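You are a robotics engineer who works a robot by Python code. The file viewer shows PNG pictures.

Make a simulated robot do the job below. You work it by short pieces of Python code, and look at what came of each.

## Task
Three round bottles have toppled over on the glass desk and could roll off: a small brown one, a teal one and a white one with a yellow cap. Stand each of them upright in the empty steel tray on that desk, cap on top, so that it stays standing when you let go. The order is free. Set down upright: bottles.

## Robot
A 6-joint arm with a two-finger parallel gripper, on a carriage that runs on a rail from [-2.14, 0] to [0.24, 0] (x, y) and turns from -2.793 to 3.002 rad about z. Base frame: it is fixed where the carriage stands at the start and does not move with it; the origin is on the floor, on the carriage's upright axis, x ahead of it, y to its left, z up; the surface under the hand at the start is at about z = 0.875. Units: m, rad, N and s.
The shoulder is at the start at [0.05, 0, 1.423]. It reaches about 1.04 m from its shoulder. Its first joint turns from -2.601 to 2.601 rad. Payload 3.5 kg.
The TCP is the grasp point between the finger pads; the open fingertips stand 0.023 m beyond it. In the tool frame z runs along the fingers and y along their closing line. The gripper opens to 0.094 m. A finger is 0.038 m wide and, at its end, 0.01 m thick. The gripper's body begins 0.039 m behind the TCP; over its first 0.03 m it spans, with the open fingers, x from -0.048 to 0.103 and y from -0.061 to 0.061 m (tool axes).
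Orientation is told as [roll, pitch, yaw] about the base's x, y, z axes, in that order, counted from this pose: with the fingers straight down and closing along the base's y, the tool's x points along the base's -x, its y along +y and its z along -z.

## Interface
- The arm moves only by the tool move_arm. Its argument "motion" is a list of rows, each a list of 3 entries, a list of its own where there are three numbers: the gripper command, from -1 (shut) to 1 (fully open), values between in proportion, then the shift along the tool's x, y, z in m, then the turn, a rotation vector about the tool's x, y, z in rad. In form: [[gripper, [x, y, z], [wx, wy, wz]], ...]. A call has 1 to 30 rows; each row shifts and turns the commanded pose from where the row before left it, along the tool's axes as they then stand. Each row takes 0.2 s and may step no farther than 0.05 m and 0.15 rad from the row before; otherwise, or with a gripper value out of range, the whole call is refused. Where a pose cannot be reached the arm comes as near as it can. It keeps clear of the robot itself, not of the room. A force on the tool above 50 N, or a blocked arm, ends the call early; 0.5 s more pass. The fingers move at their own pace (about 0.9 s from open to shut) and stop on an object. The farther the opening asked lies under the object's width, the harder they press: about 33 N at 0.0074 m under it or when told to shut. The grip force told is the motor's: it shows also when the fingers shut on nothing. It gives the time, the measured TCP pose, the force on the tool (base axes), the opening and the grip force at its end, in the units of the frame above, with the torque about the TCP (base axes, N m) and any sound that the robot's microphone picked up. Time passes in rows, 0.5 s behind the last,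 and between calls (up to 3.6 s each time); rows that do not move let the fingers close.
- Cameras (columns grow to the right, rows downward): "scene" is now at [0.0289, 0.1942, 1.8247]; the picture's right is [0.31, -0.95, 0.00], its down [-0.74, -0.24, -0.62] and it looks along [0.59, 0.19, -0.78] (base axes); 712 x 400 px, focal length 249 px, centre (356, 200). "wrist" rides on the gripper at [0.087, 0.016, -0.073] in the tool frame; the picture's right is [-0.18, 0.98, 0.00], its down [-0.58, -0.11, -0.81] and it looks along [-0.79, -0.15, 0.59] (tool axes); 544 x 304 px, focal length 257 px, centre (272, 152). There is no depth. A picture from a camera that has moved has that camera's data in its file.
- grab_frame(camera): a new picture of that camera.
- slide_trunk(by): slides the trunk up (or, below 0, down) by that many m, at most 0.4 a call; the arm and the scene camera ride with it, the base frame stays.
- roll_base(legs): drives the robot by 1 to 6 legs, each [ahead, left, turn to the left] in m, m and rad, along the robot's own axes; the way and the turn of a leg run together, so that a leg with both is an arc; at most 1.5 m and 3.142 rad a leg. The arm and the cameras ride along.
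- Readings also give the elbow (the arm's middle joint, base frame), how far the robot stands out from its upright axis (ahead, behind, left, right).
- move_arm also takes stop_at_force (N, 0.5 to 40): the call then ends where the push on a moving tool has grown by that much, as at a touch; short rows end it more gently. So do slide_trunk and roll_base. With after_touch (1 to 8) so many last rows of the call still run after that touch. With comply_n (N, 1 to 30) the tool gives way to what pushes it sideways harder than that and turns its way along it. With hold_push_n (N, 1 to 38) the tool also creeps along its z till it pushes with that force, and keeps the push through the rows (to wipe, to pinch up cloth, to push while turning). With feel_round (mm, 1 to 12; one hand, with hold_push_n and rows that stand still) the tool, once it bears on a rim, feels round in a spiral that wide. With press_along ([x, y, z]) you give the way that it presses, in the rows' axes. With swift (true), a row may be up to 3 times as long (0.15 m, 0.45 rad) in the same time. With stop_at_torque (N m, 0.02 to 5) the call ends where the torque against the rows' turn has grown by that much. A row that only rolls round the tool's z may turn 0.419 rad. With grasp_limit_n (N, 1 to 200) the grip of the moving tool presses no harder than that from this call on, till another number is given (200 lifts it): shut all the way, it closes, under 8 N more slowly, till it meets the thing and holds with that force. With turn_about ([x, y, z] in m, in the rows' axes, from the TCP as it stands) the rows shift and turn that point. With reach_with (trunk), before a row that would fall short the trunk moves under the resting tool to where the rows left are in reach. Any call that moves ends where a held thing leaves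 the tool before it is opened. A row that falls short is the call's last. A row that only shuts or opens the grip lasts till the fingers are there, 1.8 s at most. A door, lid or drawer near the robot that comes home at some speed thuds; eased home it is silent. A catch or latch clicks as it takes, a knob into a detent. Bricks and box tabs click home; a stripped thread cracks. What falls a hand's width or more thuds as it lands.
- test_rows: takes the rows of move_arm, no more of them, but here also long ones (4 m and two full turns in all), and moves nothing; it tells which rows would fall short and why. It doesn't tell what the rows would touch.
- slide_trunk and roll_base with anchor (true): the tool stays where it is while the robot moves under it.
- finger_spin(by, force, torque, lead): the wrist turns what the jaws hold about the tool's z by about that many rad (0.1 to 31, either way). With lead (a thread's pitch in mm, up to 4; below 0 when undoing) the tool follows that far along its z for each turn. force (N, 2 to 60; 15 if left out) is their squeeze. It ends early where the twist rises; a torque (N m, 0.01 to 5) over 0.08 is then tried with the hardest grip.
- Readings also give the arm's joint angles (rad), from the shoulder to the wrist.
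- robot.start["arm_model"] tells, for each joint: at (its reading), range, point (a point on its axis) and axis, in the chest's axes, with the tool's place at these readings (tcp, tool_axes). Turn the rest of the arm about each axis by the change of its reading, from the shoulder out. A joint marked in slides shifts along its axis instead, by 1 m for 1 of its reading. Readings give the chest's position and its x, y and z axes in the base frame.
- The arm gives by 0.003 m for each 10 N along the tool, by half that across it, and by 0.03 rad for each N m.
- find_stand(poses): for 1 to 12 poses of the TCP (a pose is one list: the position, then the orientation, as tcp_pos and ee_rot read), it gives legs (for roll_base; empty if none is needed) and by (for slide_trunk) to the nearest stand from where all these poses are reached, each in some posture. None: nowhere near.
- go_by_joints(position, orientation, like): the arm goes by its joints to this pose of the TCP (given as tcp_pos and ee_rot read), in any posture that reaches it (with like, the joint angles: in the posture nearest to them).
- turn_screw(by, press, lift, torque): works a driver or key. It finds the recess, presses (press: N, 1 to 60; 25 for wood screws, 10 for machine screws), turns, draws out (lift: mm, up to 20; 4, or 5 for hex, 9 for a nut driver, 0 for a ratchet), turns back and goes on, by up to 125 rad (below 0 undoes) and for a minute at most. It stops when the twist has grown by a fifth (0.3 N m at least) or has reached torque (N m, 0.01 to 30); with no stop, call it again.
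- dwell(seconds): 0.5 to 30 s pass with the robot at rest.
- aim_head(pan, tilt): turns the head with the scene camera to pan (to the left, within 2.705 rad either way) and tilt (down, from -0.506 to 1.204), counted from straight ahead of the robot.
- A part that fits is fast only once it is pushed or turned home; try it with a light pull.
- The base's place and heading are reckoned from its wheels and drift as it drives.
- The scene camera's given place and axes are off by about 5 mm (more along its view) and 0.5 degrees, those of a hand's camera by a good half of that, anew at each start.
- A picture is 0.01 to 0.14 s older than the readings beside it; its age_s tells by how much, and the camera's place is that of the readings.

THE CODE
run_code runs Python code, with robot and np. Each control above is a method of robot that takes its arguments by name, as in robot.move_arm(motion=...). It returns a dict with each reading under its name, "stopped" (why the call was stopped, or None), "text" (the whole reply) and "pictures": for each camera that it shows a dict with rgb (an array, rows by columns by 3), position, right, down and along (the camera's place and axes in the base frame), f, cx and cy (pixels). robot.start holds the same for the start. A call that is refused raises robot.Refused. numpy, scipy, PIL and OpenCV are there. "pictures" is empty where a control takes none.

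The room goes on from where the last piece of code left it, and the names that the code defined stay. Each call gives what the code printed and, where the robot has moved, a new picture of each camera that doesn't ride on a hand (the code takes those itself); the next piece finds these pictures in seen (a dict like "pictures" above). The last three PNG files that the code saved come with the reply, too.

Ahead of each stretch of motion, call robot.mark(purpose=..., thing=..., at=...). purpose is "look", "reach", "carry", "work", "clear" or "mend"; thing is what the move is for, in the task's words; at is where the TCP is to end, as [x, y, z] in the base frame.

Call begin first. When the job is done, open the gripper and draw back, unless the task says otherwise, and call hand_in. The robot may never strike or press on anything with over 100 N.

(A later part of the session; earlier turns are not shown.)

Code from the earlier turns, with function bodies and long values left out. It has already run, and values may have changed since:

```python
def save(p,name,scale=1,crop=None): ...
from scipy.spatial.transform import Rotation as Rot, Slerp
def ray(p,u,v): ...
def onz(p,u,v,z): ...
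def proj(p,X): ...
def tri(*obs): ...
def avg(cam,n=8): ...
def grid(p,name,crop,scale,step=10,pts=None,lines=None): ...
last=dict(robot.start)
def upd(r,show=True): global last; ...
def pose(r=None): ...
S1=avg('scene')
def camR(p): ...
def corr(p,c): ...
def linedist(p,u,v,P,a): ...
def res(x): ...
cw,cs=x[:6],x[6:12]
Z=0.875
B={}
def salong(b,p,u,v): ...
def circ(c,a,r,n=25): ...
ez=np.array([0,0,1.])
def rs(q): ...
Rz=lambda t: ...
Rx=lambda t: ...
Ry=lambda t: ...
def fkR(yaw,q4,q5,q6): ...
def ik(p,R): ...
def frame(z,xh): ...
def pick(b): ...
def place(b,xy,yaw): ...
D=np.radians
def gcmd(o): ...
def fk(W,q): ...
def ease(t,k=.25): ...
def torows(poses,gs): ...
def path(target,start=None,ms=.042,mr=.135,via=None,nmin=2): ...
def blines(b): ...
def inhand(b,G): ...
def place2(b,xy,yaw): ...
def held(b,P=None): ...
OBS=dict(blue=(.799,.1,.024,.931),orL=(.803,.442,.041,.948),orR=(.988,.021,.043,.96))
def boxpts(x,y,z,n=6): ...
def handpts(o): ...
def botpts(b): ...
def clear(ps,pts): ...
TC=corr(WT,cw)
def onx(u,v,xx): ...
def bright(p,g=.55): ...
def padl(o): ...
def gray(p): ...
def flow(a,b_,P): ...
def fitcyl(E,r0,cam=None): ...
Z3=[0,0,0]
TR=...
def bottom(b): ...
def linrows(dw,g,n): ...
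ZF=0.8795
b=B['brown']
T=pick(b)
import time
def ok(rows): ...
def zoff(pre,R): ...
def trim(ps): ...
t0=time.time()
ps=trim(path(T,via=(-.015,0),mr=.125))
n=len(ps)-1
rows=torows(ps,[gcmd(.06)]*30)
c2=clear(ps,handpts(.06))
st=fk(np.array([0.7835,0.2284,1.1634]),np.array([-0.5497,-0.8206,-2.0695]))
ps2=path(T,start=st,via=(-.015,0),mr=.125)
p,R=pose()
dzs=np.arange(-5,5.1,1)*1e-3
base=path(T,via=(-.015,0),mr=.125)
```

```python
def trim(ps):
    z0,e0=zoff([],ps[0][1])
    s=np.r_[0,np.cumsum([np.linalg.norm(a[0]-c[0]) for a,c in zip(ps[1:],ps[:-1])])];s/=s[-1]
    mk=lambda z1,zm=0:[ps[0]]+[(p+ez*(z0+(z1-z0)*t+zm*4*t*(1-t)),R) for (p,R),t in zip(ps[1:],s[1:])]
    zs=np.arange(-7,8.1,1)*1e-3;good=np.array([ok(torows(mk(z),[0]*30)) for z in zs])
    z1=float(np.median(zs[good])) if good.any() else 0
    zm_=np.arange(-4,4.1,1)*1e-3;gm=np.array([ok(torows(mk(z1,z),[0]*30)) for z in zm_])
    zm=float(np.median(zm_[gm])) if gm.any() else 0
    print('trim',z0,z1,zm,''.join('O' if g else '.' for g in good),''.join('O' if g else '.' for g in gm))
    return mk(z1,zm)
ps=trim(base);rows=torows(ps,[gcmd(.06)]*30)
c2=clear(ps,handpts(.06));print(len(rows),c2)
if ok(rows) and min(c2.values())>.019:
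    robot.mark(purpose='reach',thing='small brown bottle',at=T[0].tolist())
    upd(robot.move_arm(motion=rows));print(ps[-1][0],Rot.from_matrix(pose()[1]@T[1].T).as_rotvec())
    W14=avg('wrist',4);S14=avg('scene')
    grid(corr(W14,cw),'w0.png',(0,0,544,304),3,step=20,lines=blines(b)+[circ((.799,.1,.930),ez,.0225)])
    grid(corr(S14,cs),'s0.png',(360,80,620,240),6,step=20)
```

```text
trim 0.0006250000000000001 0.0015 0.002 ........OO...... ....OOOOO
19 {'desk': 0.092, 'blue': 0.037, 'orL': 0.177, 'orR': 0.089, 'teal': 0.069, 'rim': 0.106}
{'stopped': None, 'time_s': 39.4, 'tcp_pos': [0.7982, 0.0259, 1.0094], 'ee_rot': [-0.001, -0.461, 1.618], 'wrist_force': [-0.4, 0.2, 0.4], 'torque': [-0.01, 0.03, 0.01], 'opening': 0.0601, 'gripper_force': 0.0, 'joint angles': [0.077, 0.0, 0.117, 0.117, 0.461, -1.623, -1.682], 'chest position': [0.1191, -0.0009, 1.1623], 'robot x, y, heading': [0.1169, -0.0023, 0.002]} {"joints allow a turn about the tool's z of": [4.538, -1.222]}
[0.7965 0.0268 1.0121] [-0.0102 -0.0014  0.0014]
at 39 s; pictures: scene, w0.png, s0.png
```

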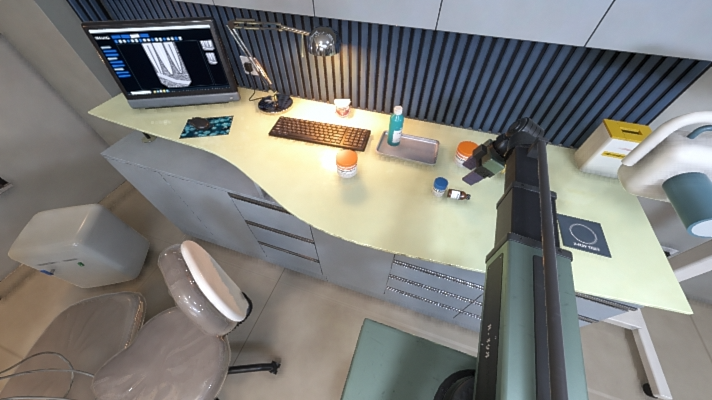

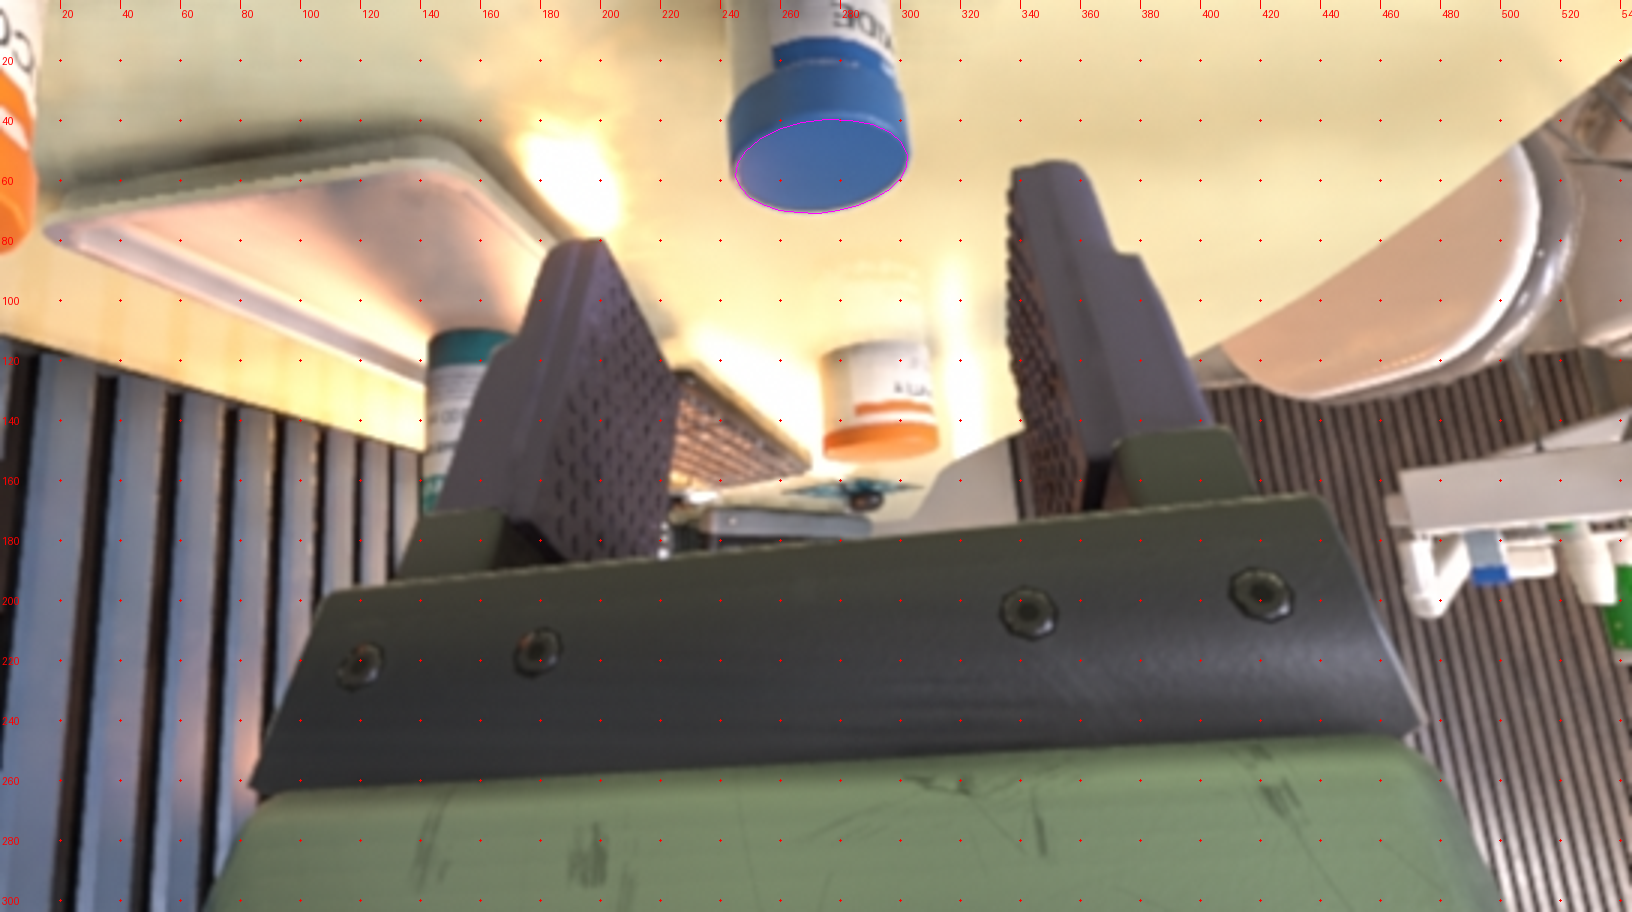

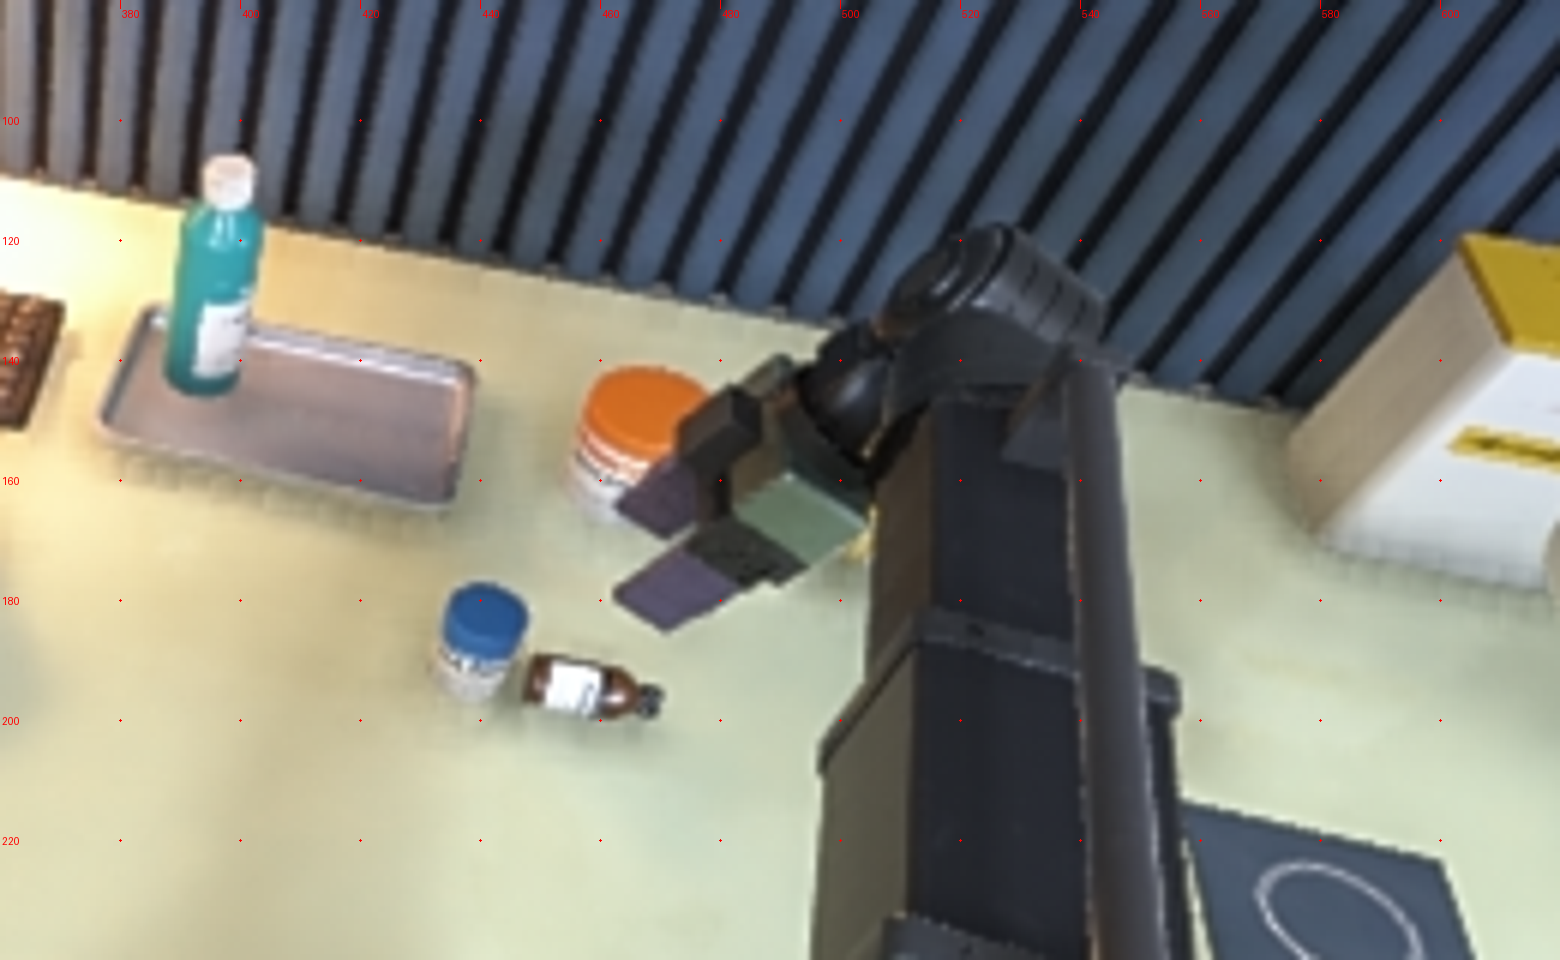

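```python
robot.mark(purpose='reach',thing='small brown bottle',at=T[0].tolist())
upd(robot.slide_trunk(by=-0.1023))
W15=avg('wrist',4)
grid(corr(bright(W15,.7),cw),'w0.png',(130,20,430,200),5,step=10,lines=blines(b))
p,R=pose();print('bottle in tool',R.T@(b['P']+b['a']*(b['bot']+b['g'])-p),R.T@b['a'])
```

```text
{'stopped': None, 'time_s': 41.1, 'tcp_pos': [0.799, 0.0263, 0.9081], 'ee_rot': [0.005, -0.464, 1.614], 'wrist_force': [-0.6, -0.3, -0.1], 'torque': [0.01, -0.03, 0.04], 'opening': 0.0601, 'gripper_force': 0.0, 'joint angles': [0.079, 0.0, 0.117, 0.117, 0.461, -1.628, -1.681], 'chest position': [0.1195, -0.0005, 1.0626], 'robot x, y, heading': [0.1169, -0.0023, 0.002]} {}
bottle in tool [0.0073 0.0023 0.0159] [ 0.8943  0.0001 -0.4475]
at 41 s; pictures: scene, w0.png
```

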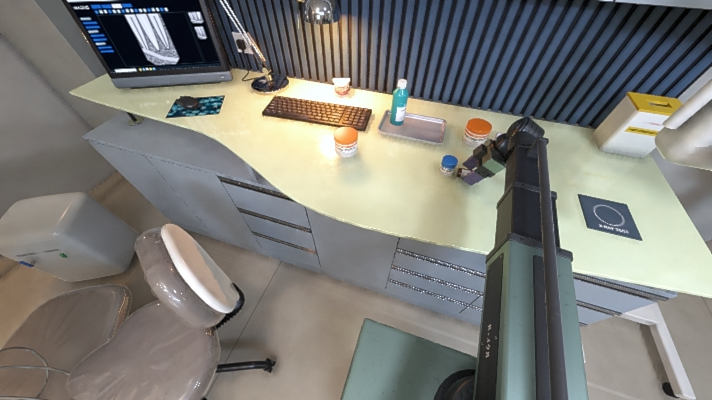

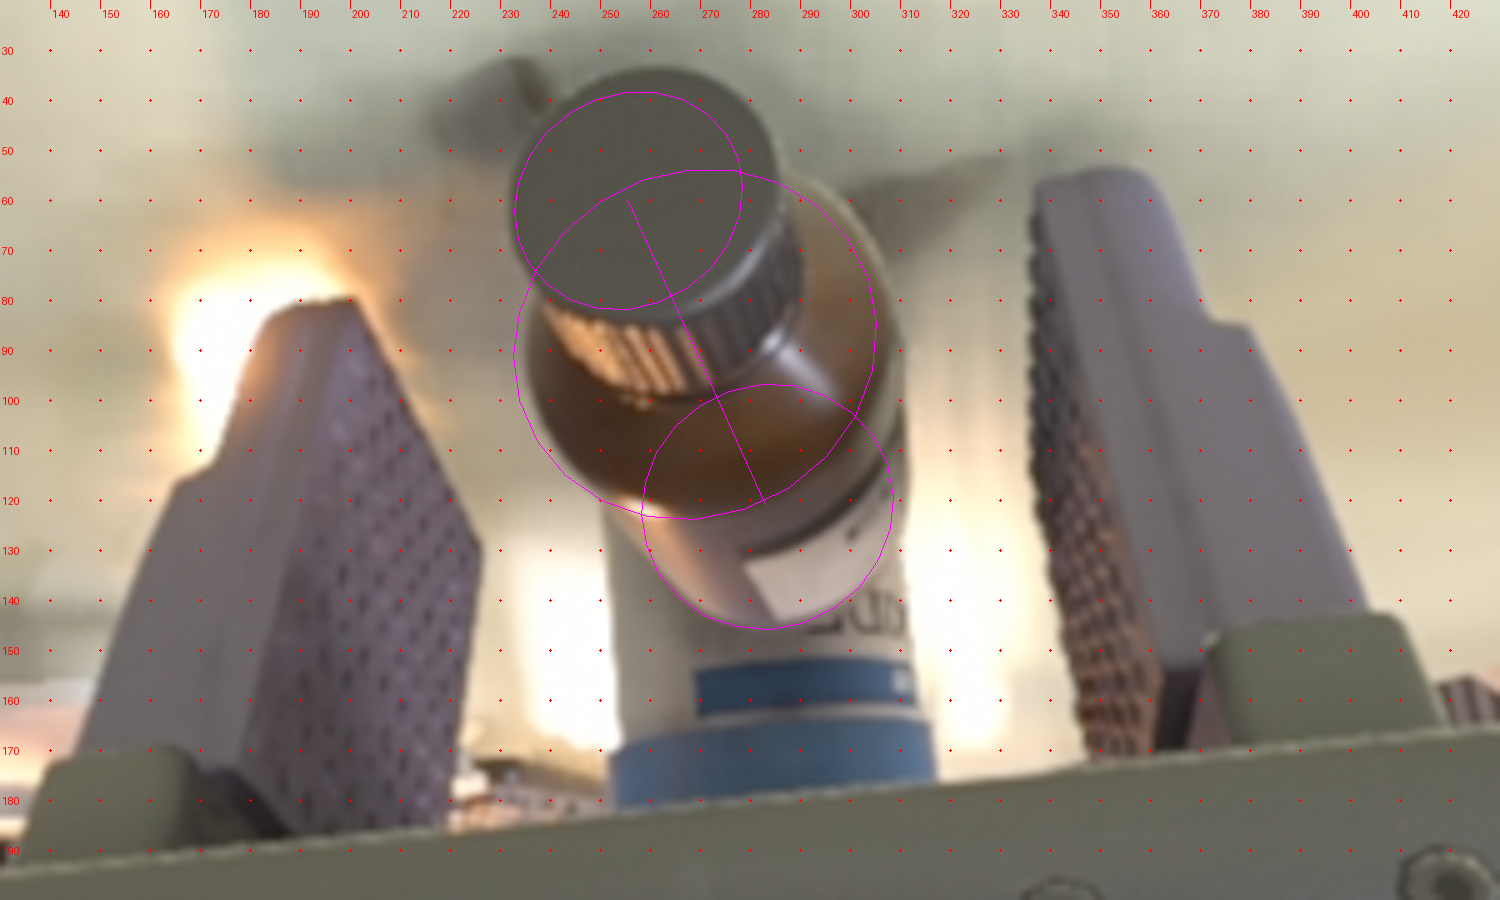

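```python
p,R=pose();zb=R.T@ez;h0=Z+b['r']-p[2];at=R.T@b['a']
def onplane(u,v,n,c):
    o,d=ray(TC,u,v);return o+d*(c-o@n)/(d@n)
s0=(b['P']-p)@b['a']
Q=[onplane(258.5,59,at,s0+b['top']),onplane(272.3,88,at,s0+b['sh']),onplane(283.8,121,at,s0+b['bot'])]
print(Q,[q@zb-h0 for q in Q])
dy=float(np.clip(.7*Q[1][1]+.3*Q[2][1],-.004,.004));print(dy)
robot.mark(purpose='reach',thing='small brown bottle',at=(p+R[:,1]*dy).tolist())
upd(robot.move_arm(motion=[[gcmd(.045),[0,dy,0],Z3],[-1,Z3,Z3],[-1,Z3,Z3]]))
W16=avg('wrist',4);G=pose()
grid(corr(bright(W16,.7),cw),'w0.png',(130,20,430,200),5,step=10,lines=blines(b))
inhand(b,G);PT=place2(b,(1.003,.240),0.)
if last['stopped'] is None and np.linalg.norm(last['wrist_force'])<5 and .028<last['opening']<.034:
    robot.mark(purpose='carry',thing='small brown bottle',at=PT[0].tolist())
    upd(robot.slide_trunk(by=0.095))
    W17=avg('wrist',4)
    grid(corr(bright(W17,.7),cw),'w1.png',(130,20,430,200),5,step=10,lines=blines(held(b)))
```

```text
[array([ 0.0389,  0.0018, -0.0002]), array([0.0176, 0.0024, 0.0103]), array([-0.0276,  0.001 ,  0.0333])] [np.float64(0.00023634355037226856), np.float64(0.00041772780590369415), np.float64(8.628789205405302e-05)]
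0.00199963417080368
{'stopped': None, 'time_s': 42.2, 'tcp_pos': [0.7961, 0.0264, 0.9068], 'ee_rot': [0.005, -0.464, 1.614], 'wrist_force': [0.2, 0.1, -0.1], 'torque': [0.01, -0.03, -0.01], 'opening': 0.03, 'gripper_force': 32.8, 'joint angles': [0.079, 0.0, 0.117, 0.117, 0.461, -1.628, -1.681], 'chest position': [0.1191, -0.0002, 1.0611], 'robot x, y, heading': [0.1169, -0.0023, 0.002]} {'mean force': [-0.06, -0.13, -0.08], "joints allow a turn about the tool's z of": [4.538, -1.222]}
{'stopped': None, 'time_s': 43.8, 'tcp_pos': [0.7966, 0.0268, 1.0014], 'ee_rot': [0.005, -0.466, 1.614], 'wrist_force': [0.9, -0.1, -0.3], 'torque': [0.0, -0.03, 0.01], 'opening': 0.03, 'gripper_force': 33.2, 'joint angles': [0.079, 0.0, 0.117, 0.117, 0.463, -1.628, -1.681], 'chest position': [0.1203, 0.0003, 1.1564], 'robot x, y, heading': [0.1169, -0.0023, 0.002]} {}
at 44 s; pictures: scene, w0.png, w1.png
```

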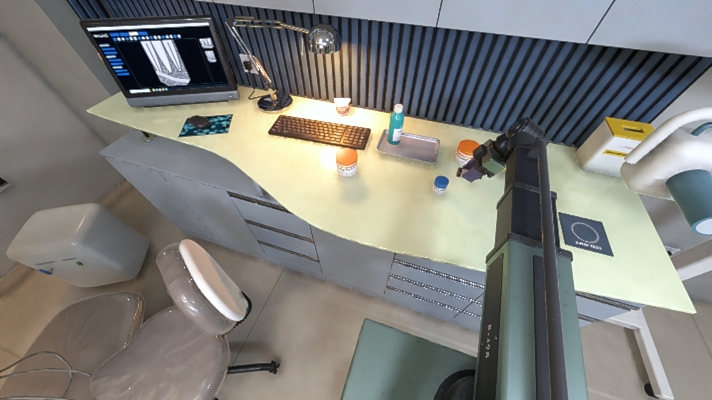

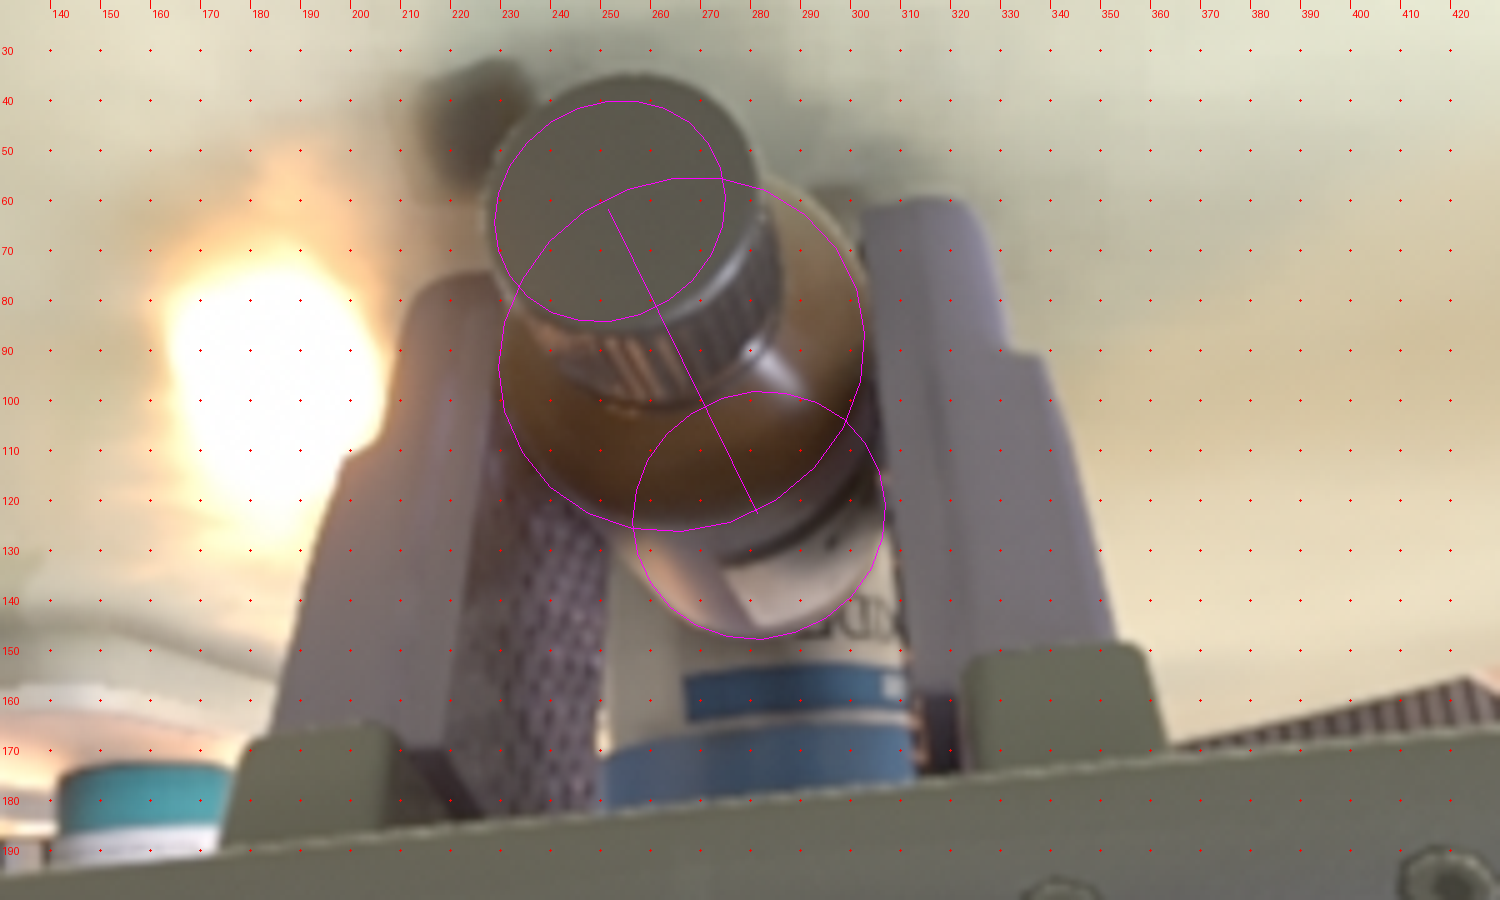

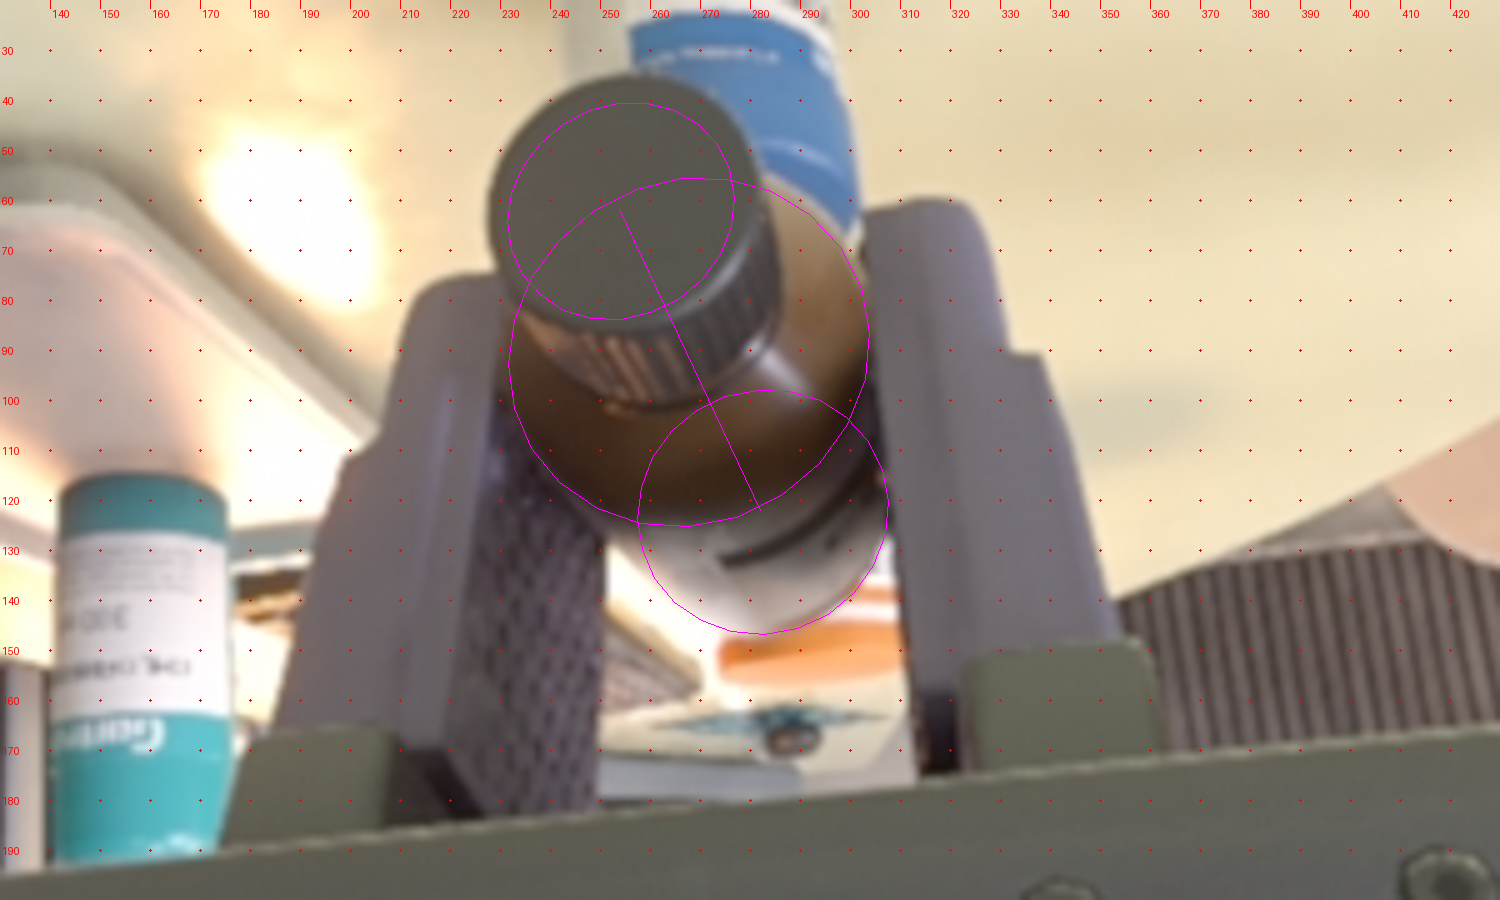

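```python
PT=place2(b,(1.022,.236),0.)
ps=trim(path(PT,mr=.125));rows=torows(ps,[-1]*30)
c1,c2=clear(ps,botpts(b)),clear(ps,handpts(.03));c3=clear([(PT[0]+ez*d,PT[1]) for d in np.linspace(0,.15,16)],handpts(.048))
print(len(rows),c1,c2,c3,ik(*PT),sep='\n')
if ok(rows) and min(c1.values())>.019 and min(c2.values())>.019 and min(c3.values())>.008:
    robot.mark(purpose='carry',thing='small brown bottle',at=PT[0].tolist())
    upd(robot.move_arm(motion=rows))
    W18=avg('wrist',3);S18=avg('scene')
    h=held(b);print(h['a'],bottom(b))
    grid(corr(W18,cw),'w1.png',(0,0,544,304),3,step=20,lines=blines(h)+TR)
```

```text
trim -0.0002500000000000002 -0.001 0.0 ....OOOOO....... ...OOO...
24
{'desk': 0.072, 'blue': 0.024, 'orL': 0.26, 'orR': 0.045, 'teal': 0.036, 'rim': 0.06}
{'desk': 0.084, 'blue': 0.036, 'orL': 0.191, 'orR': 0.047, 'teal': 0.027, 'rim': 0.078}
{'desk': 0.017, 'blue': 0.069, 'orL': 0.116, 'orR': 0.126, 'teal': 0.014, 'rim': 0.012}
{'W': array([0.852 , 0.236 , 0.9959]), 'yaw': np.float64(0.3329277739408952), 'rad': np.float64(0.7221289576805983), 'q': array([-0.5785, -0.5639, -2.4837])}
{'stopped': None, 'time_s': 49.2, 'tcp_pos': [1.0064, 0.2353, 1.0807], 'ee_rot': [-0.001, 1.107, 3.138], 'wrist_force': [-0.4, -0.3, -0.6], 'torque': [0.0, 0.03, 0.0], 'opening': 0.03, 'gripper_force': 33.2, 'joint angles': [-0.333, 0.0, 0.161, 0.161, -0.581, -0.565, -2.48], 'chest position': [0.1192, 0.0002, 1.1575], 'robot x, y, heading': [0.1169, -0.0023, 0.002]} {"joints allow a turn about the tool's z of": [0.0, 0.0]}
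[-0.0002 -0.0004  1.    ] [1.0226 0.2353 1.0413]
at 49 s; pictures: scene, w1.png
```

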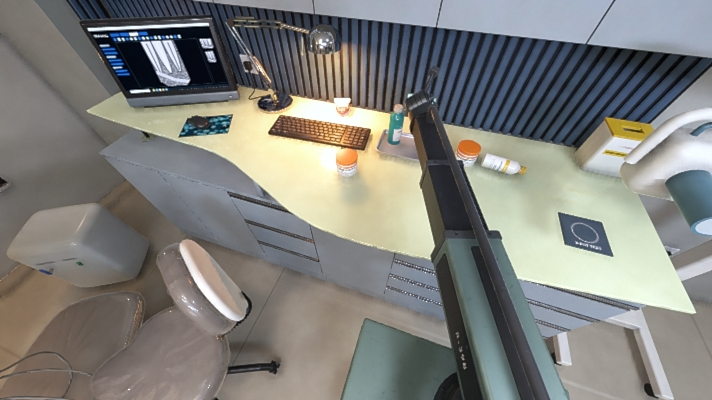

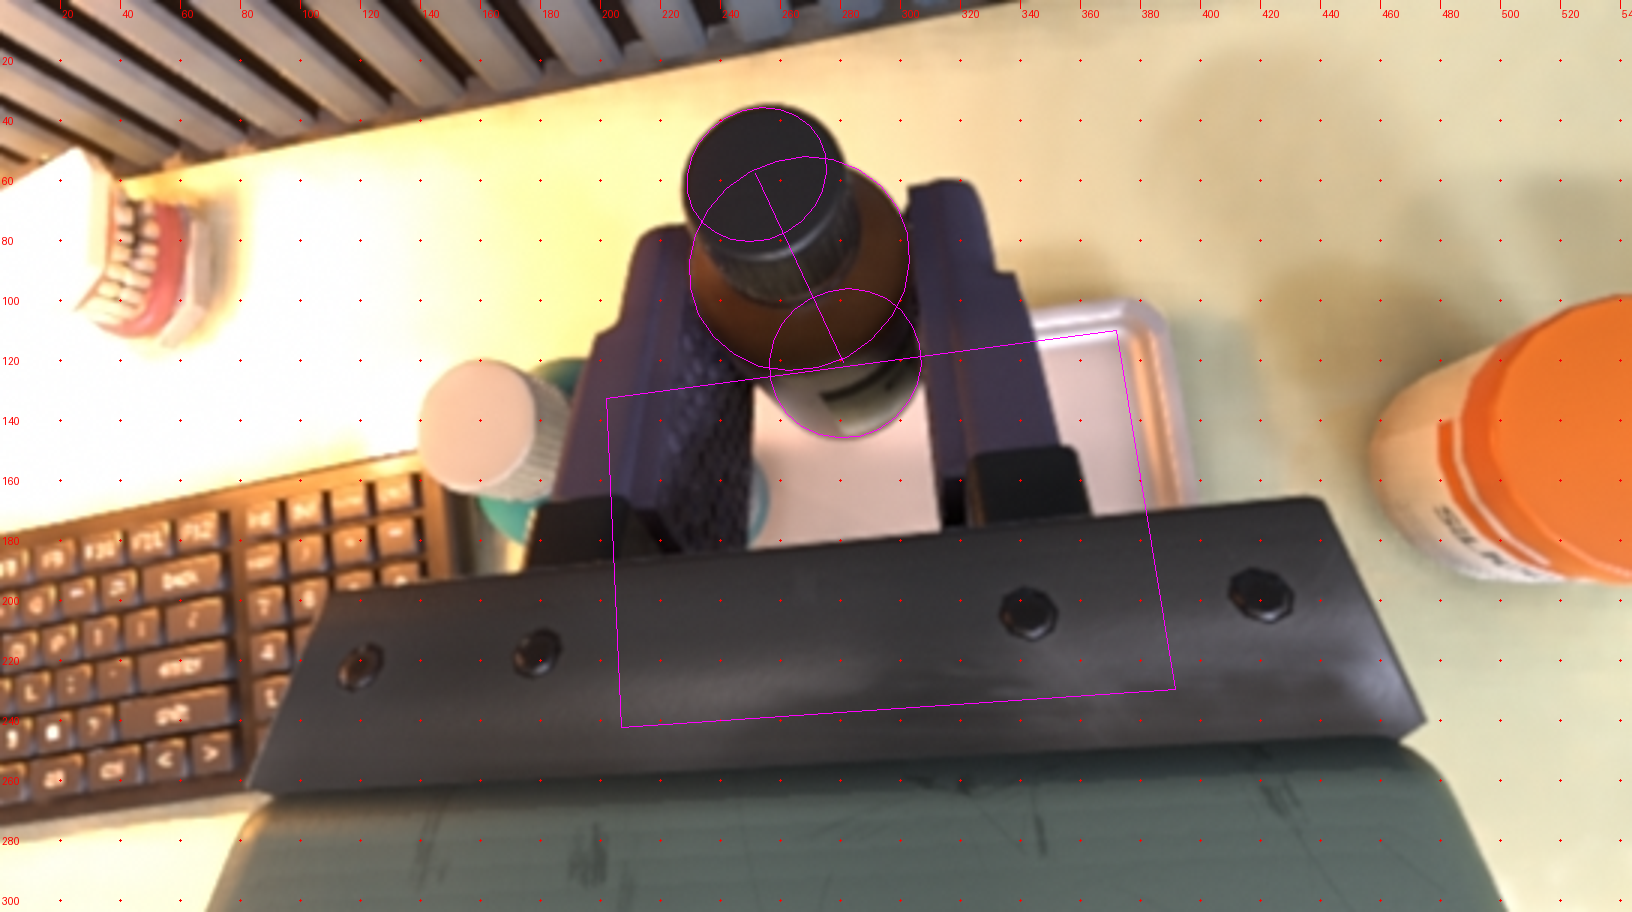

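```python
robot.mark(purpose='carry',thing='small brown bottle',at=PT[0].tolist())
upd(robot.slide_trunk(by=float(ZF+.008-bottom(b)[2])));print(bottom(b))
if last['stopped'] is None and last['wrist_force'][2]<2:
    upd(robot.slide_trunk(by=float(ZF-.003-bottom(b)[2]),stop_at_force=3.0));print(bottom(b))
W19=avg('wrist',3);S19=avg('scene');h=held(b)
grid(corr(bright(W19,.75),cw),'w1.png',(0,0,544,304),3,step=20,lines=blines(h)[:2]+TR)
grid(corr(S19,cs),'s0.png',(340,40,520,190),7,step=20)
```

```text
{'stopped': None, 'time_s': 51.3, 'tcp_pos': [1.0063, 0.2346, 0.9251], 'ee_rot': [-0.002, 1.11, 3.135], 'wrist_force': [0.2, -0.2, -0.2], 'torque': [0.0, 0.0, 0.0], 'opening': 0.03, 'gripper_force': 33.0, 'joint angles': [-0.335, 0.0, 0.161, 0.161, -0.585, -0.564, -2.475], 'chest position': [0.1195, 0.0004, 1.0009], 'robot x, y, heading': [0.1169, -0.0023, 0.002]} {}
[1.0226 0.2346 0.8858]
{'stopped': 'the force on the tool changed by as much as was asked; the commanded pose is now the measured one', 'time_s': 52.6, 'tcp_pos': [1.0061, 0.2342, 0.9185], 'ee_rot': [0.0, 1.114, 3.137], 'wrist_force': [0.9, 0.2, 2.5], 'torque': [-0.01, -0.04, -0.03], 'opening': 0.03, 'gripper_force': 33.3, 'joint angles': [-0.335, 0.0, 0.161, 0.161, -0.59, -0.56, -2.473], 'chest position': [0.1186, -0.0007, 0.9944], 'robot x, y, heading': [0.1169, -0.0023, 0.002]} {}
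[1.0226 0.2341 0.8792]
at 53 s; pictures: scene, w1.png, s0.png
```

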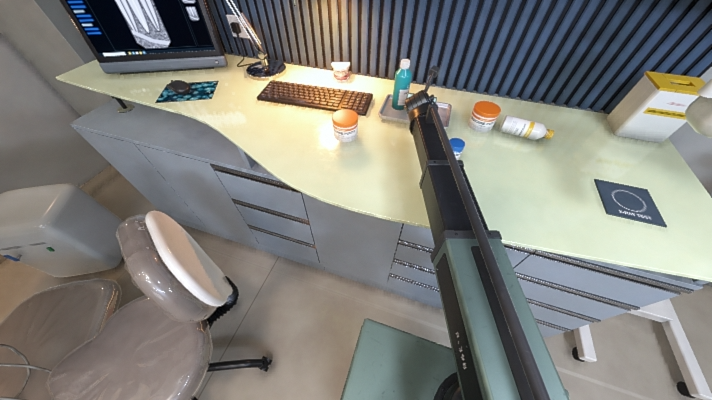

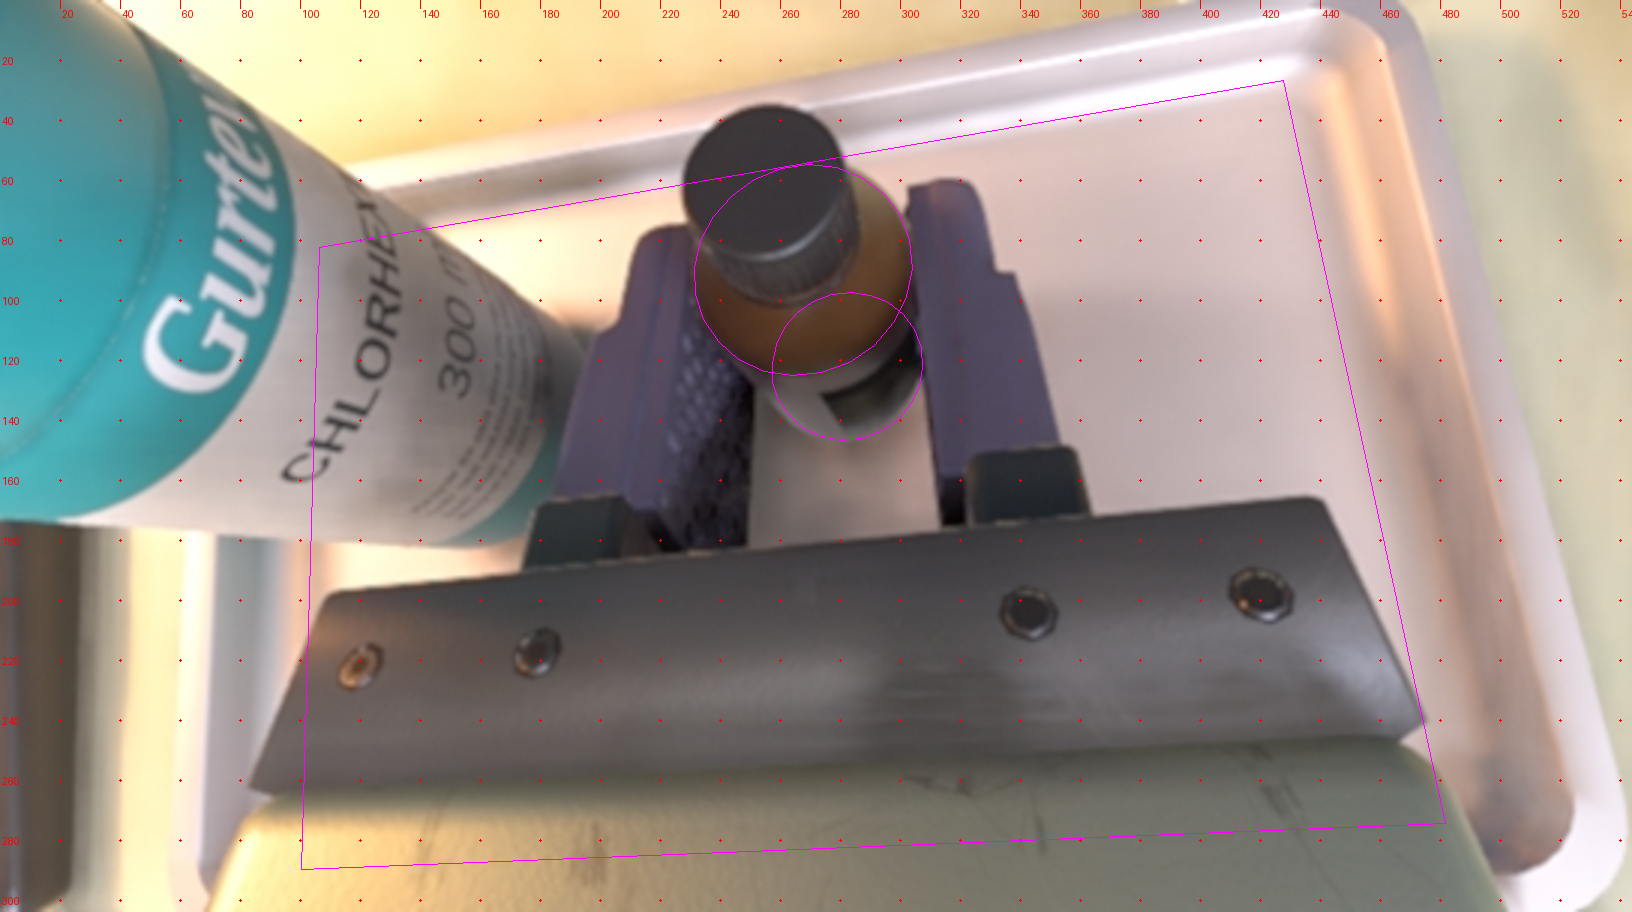

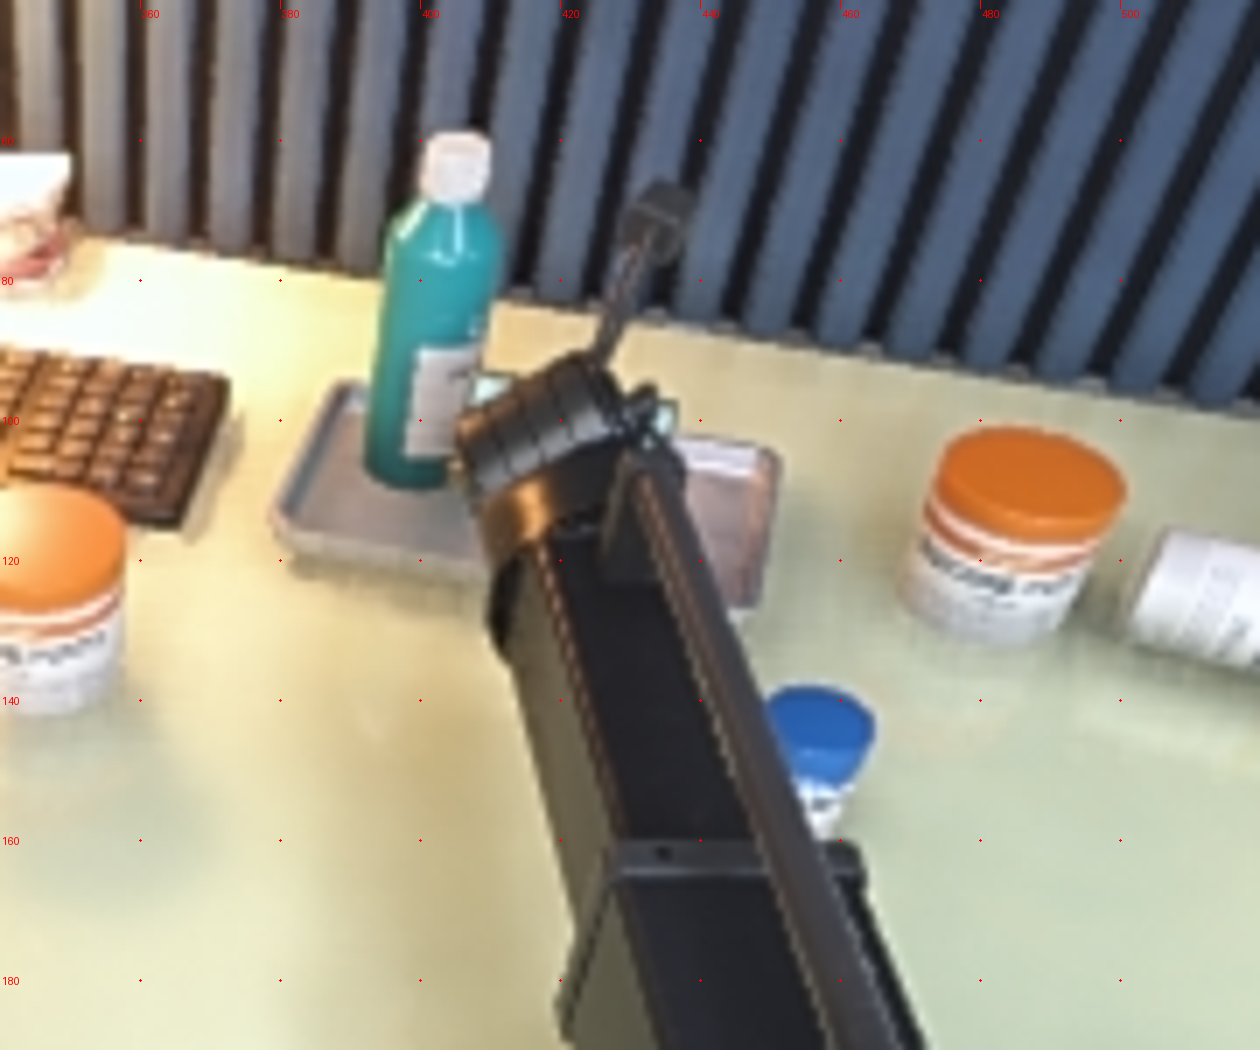

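```python
tb=bottom(b);OBS['brown']=(tb[0],tb[1],.0156,.955)
p=pose()[0]
robot.mark(purpose='clear',thing='small brown bottle',at=(p+[0,0,.19]).tolist())
upd(robot.move_arm(motion=[[gcmd(.049),Z3,Z3]]))
if last['stopped'] is None and last['opening']>.045:
    upd(robot.slide_trunk(by=0.19))
W20=avg('wrist',3);S20=avg('scene')
grid(corr(W20,cw),'w1.png',(0,0,544,304),3,step=20,lines=blines(h)+TR+[circ((.988,.021,.96),ez,.043),circ((.988,.021,Z),ez,.041)])
b=B['white'];b.update(al=D(20),g=.072,h=.0312);T=pick(b)
base=path(T,via=(-.04,-.01),mr=.125);print(len(base)-1,clear(base,handpts(.08)),clear([T],handpts(.08)))
X=np.vstack([q+handpts(.08)[::5]@R_.T for q,R_ in (base[-1],base[-5],T)])
grid(corr(S20,cs),'s0.png',(360,40,712,280),4,step=40,pts=X)
grid(corr(S1,cs),'s1.png',(360,100,712,300),4,step=40,pts=X)
```

```text
{'stopped': None, 'time_s': 53.3, 'tcp_pos': [1.006, 0.2342, 0.9184], 'ee_rot': [0.0, 1.114, 3.137], 'wrist_force': [-0.1, 0.5, -0.1], 'torque': [0.02, -0.03, 0.0], 'opening': 0.0491, 'gripper_force': 0.0, 'joint angles': [-0.335, 0.0, 0.161, 0.161, -0.592, -0.56, -2.471], 'chest position': [0.1188, -0.0006, 0.9943], 'robot x, y, heading': [0.1169, -0.0023, 0.002]} {'mean force': [-0.21, 0.33, 0.78], "joints allow a turn about the tool's z of": [5.411, -0.524]}
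{'stopped': None, 'time_s': 56.0, 'tcp_pos': [1.0065, 0.2349, 1.1089], 'ee_rot': [0.0, 1.112, 3.137], 'wrist_force': [-0.1, 0.6, 0.4], 'torque': [0.02, 0.0, -0.02], 'opening': 0.0491, 'gripper_force': 0.1, 'joint angles': [-0.335, 0.0, 0.161, 0.161, -0.59, -0.562, -2.473], 'chest position': [0.1194, -0.0004, 1.1841], 'robot x, y, heading': [0.1169, -0.0023, 0.002]} {}
25 {'desk': 0.108, 'blue': 0.134, 'orL': 0.215, 'orR': 0.039, 'teal': 0.035, 'brown': 0.11, 'rim': 0.142} {'desk': 0.003, 'blue': 0.209, 'orL': 0.5, 'orR': 0.062, 'teal': 0.373, 'brown': 0.305, 'rim': 0.209}
at 56 s; pictures: scene, w1.png, s0.png, s1.png
```

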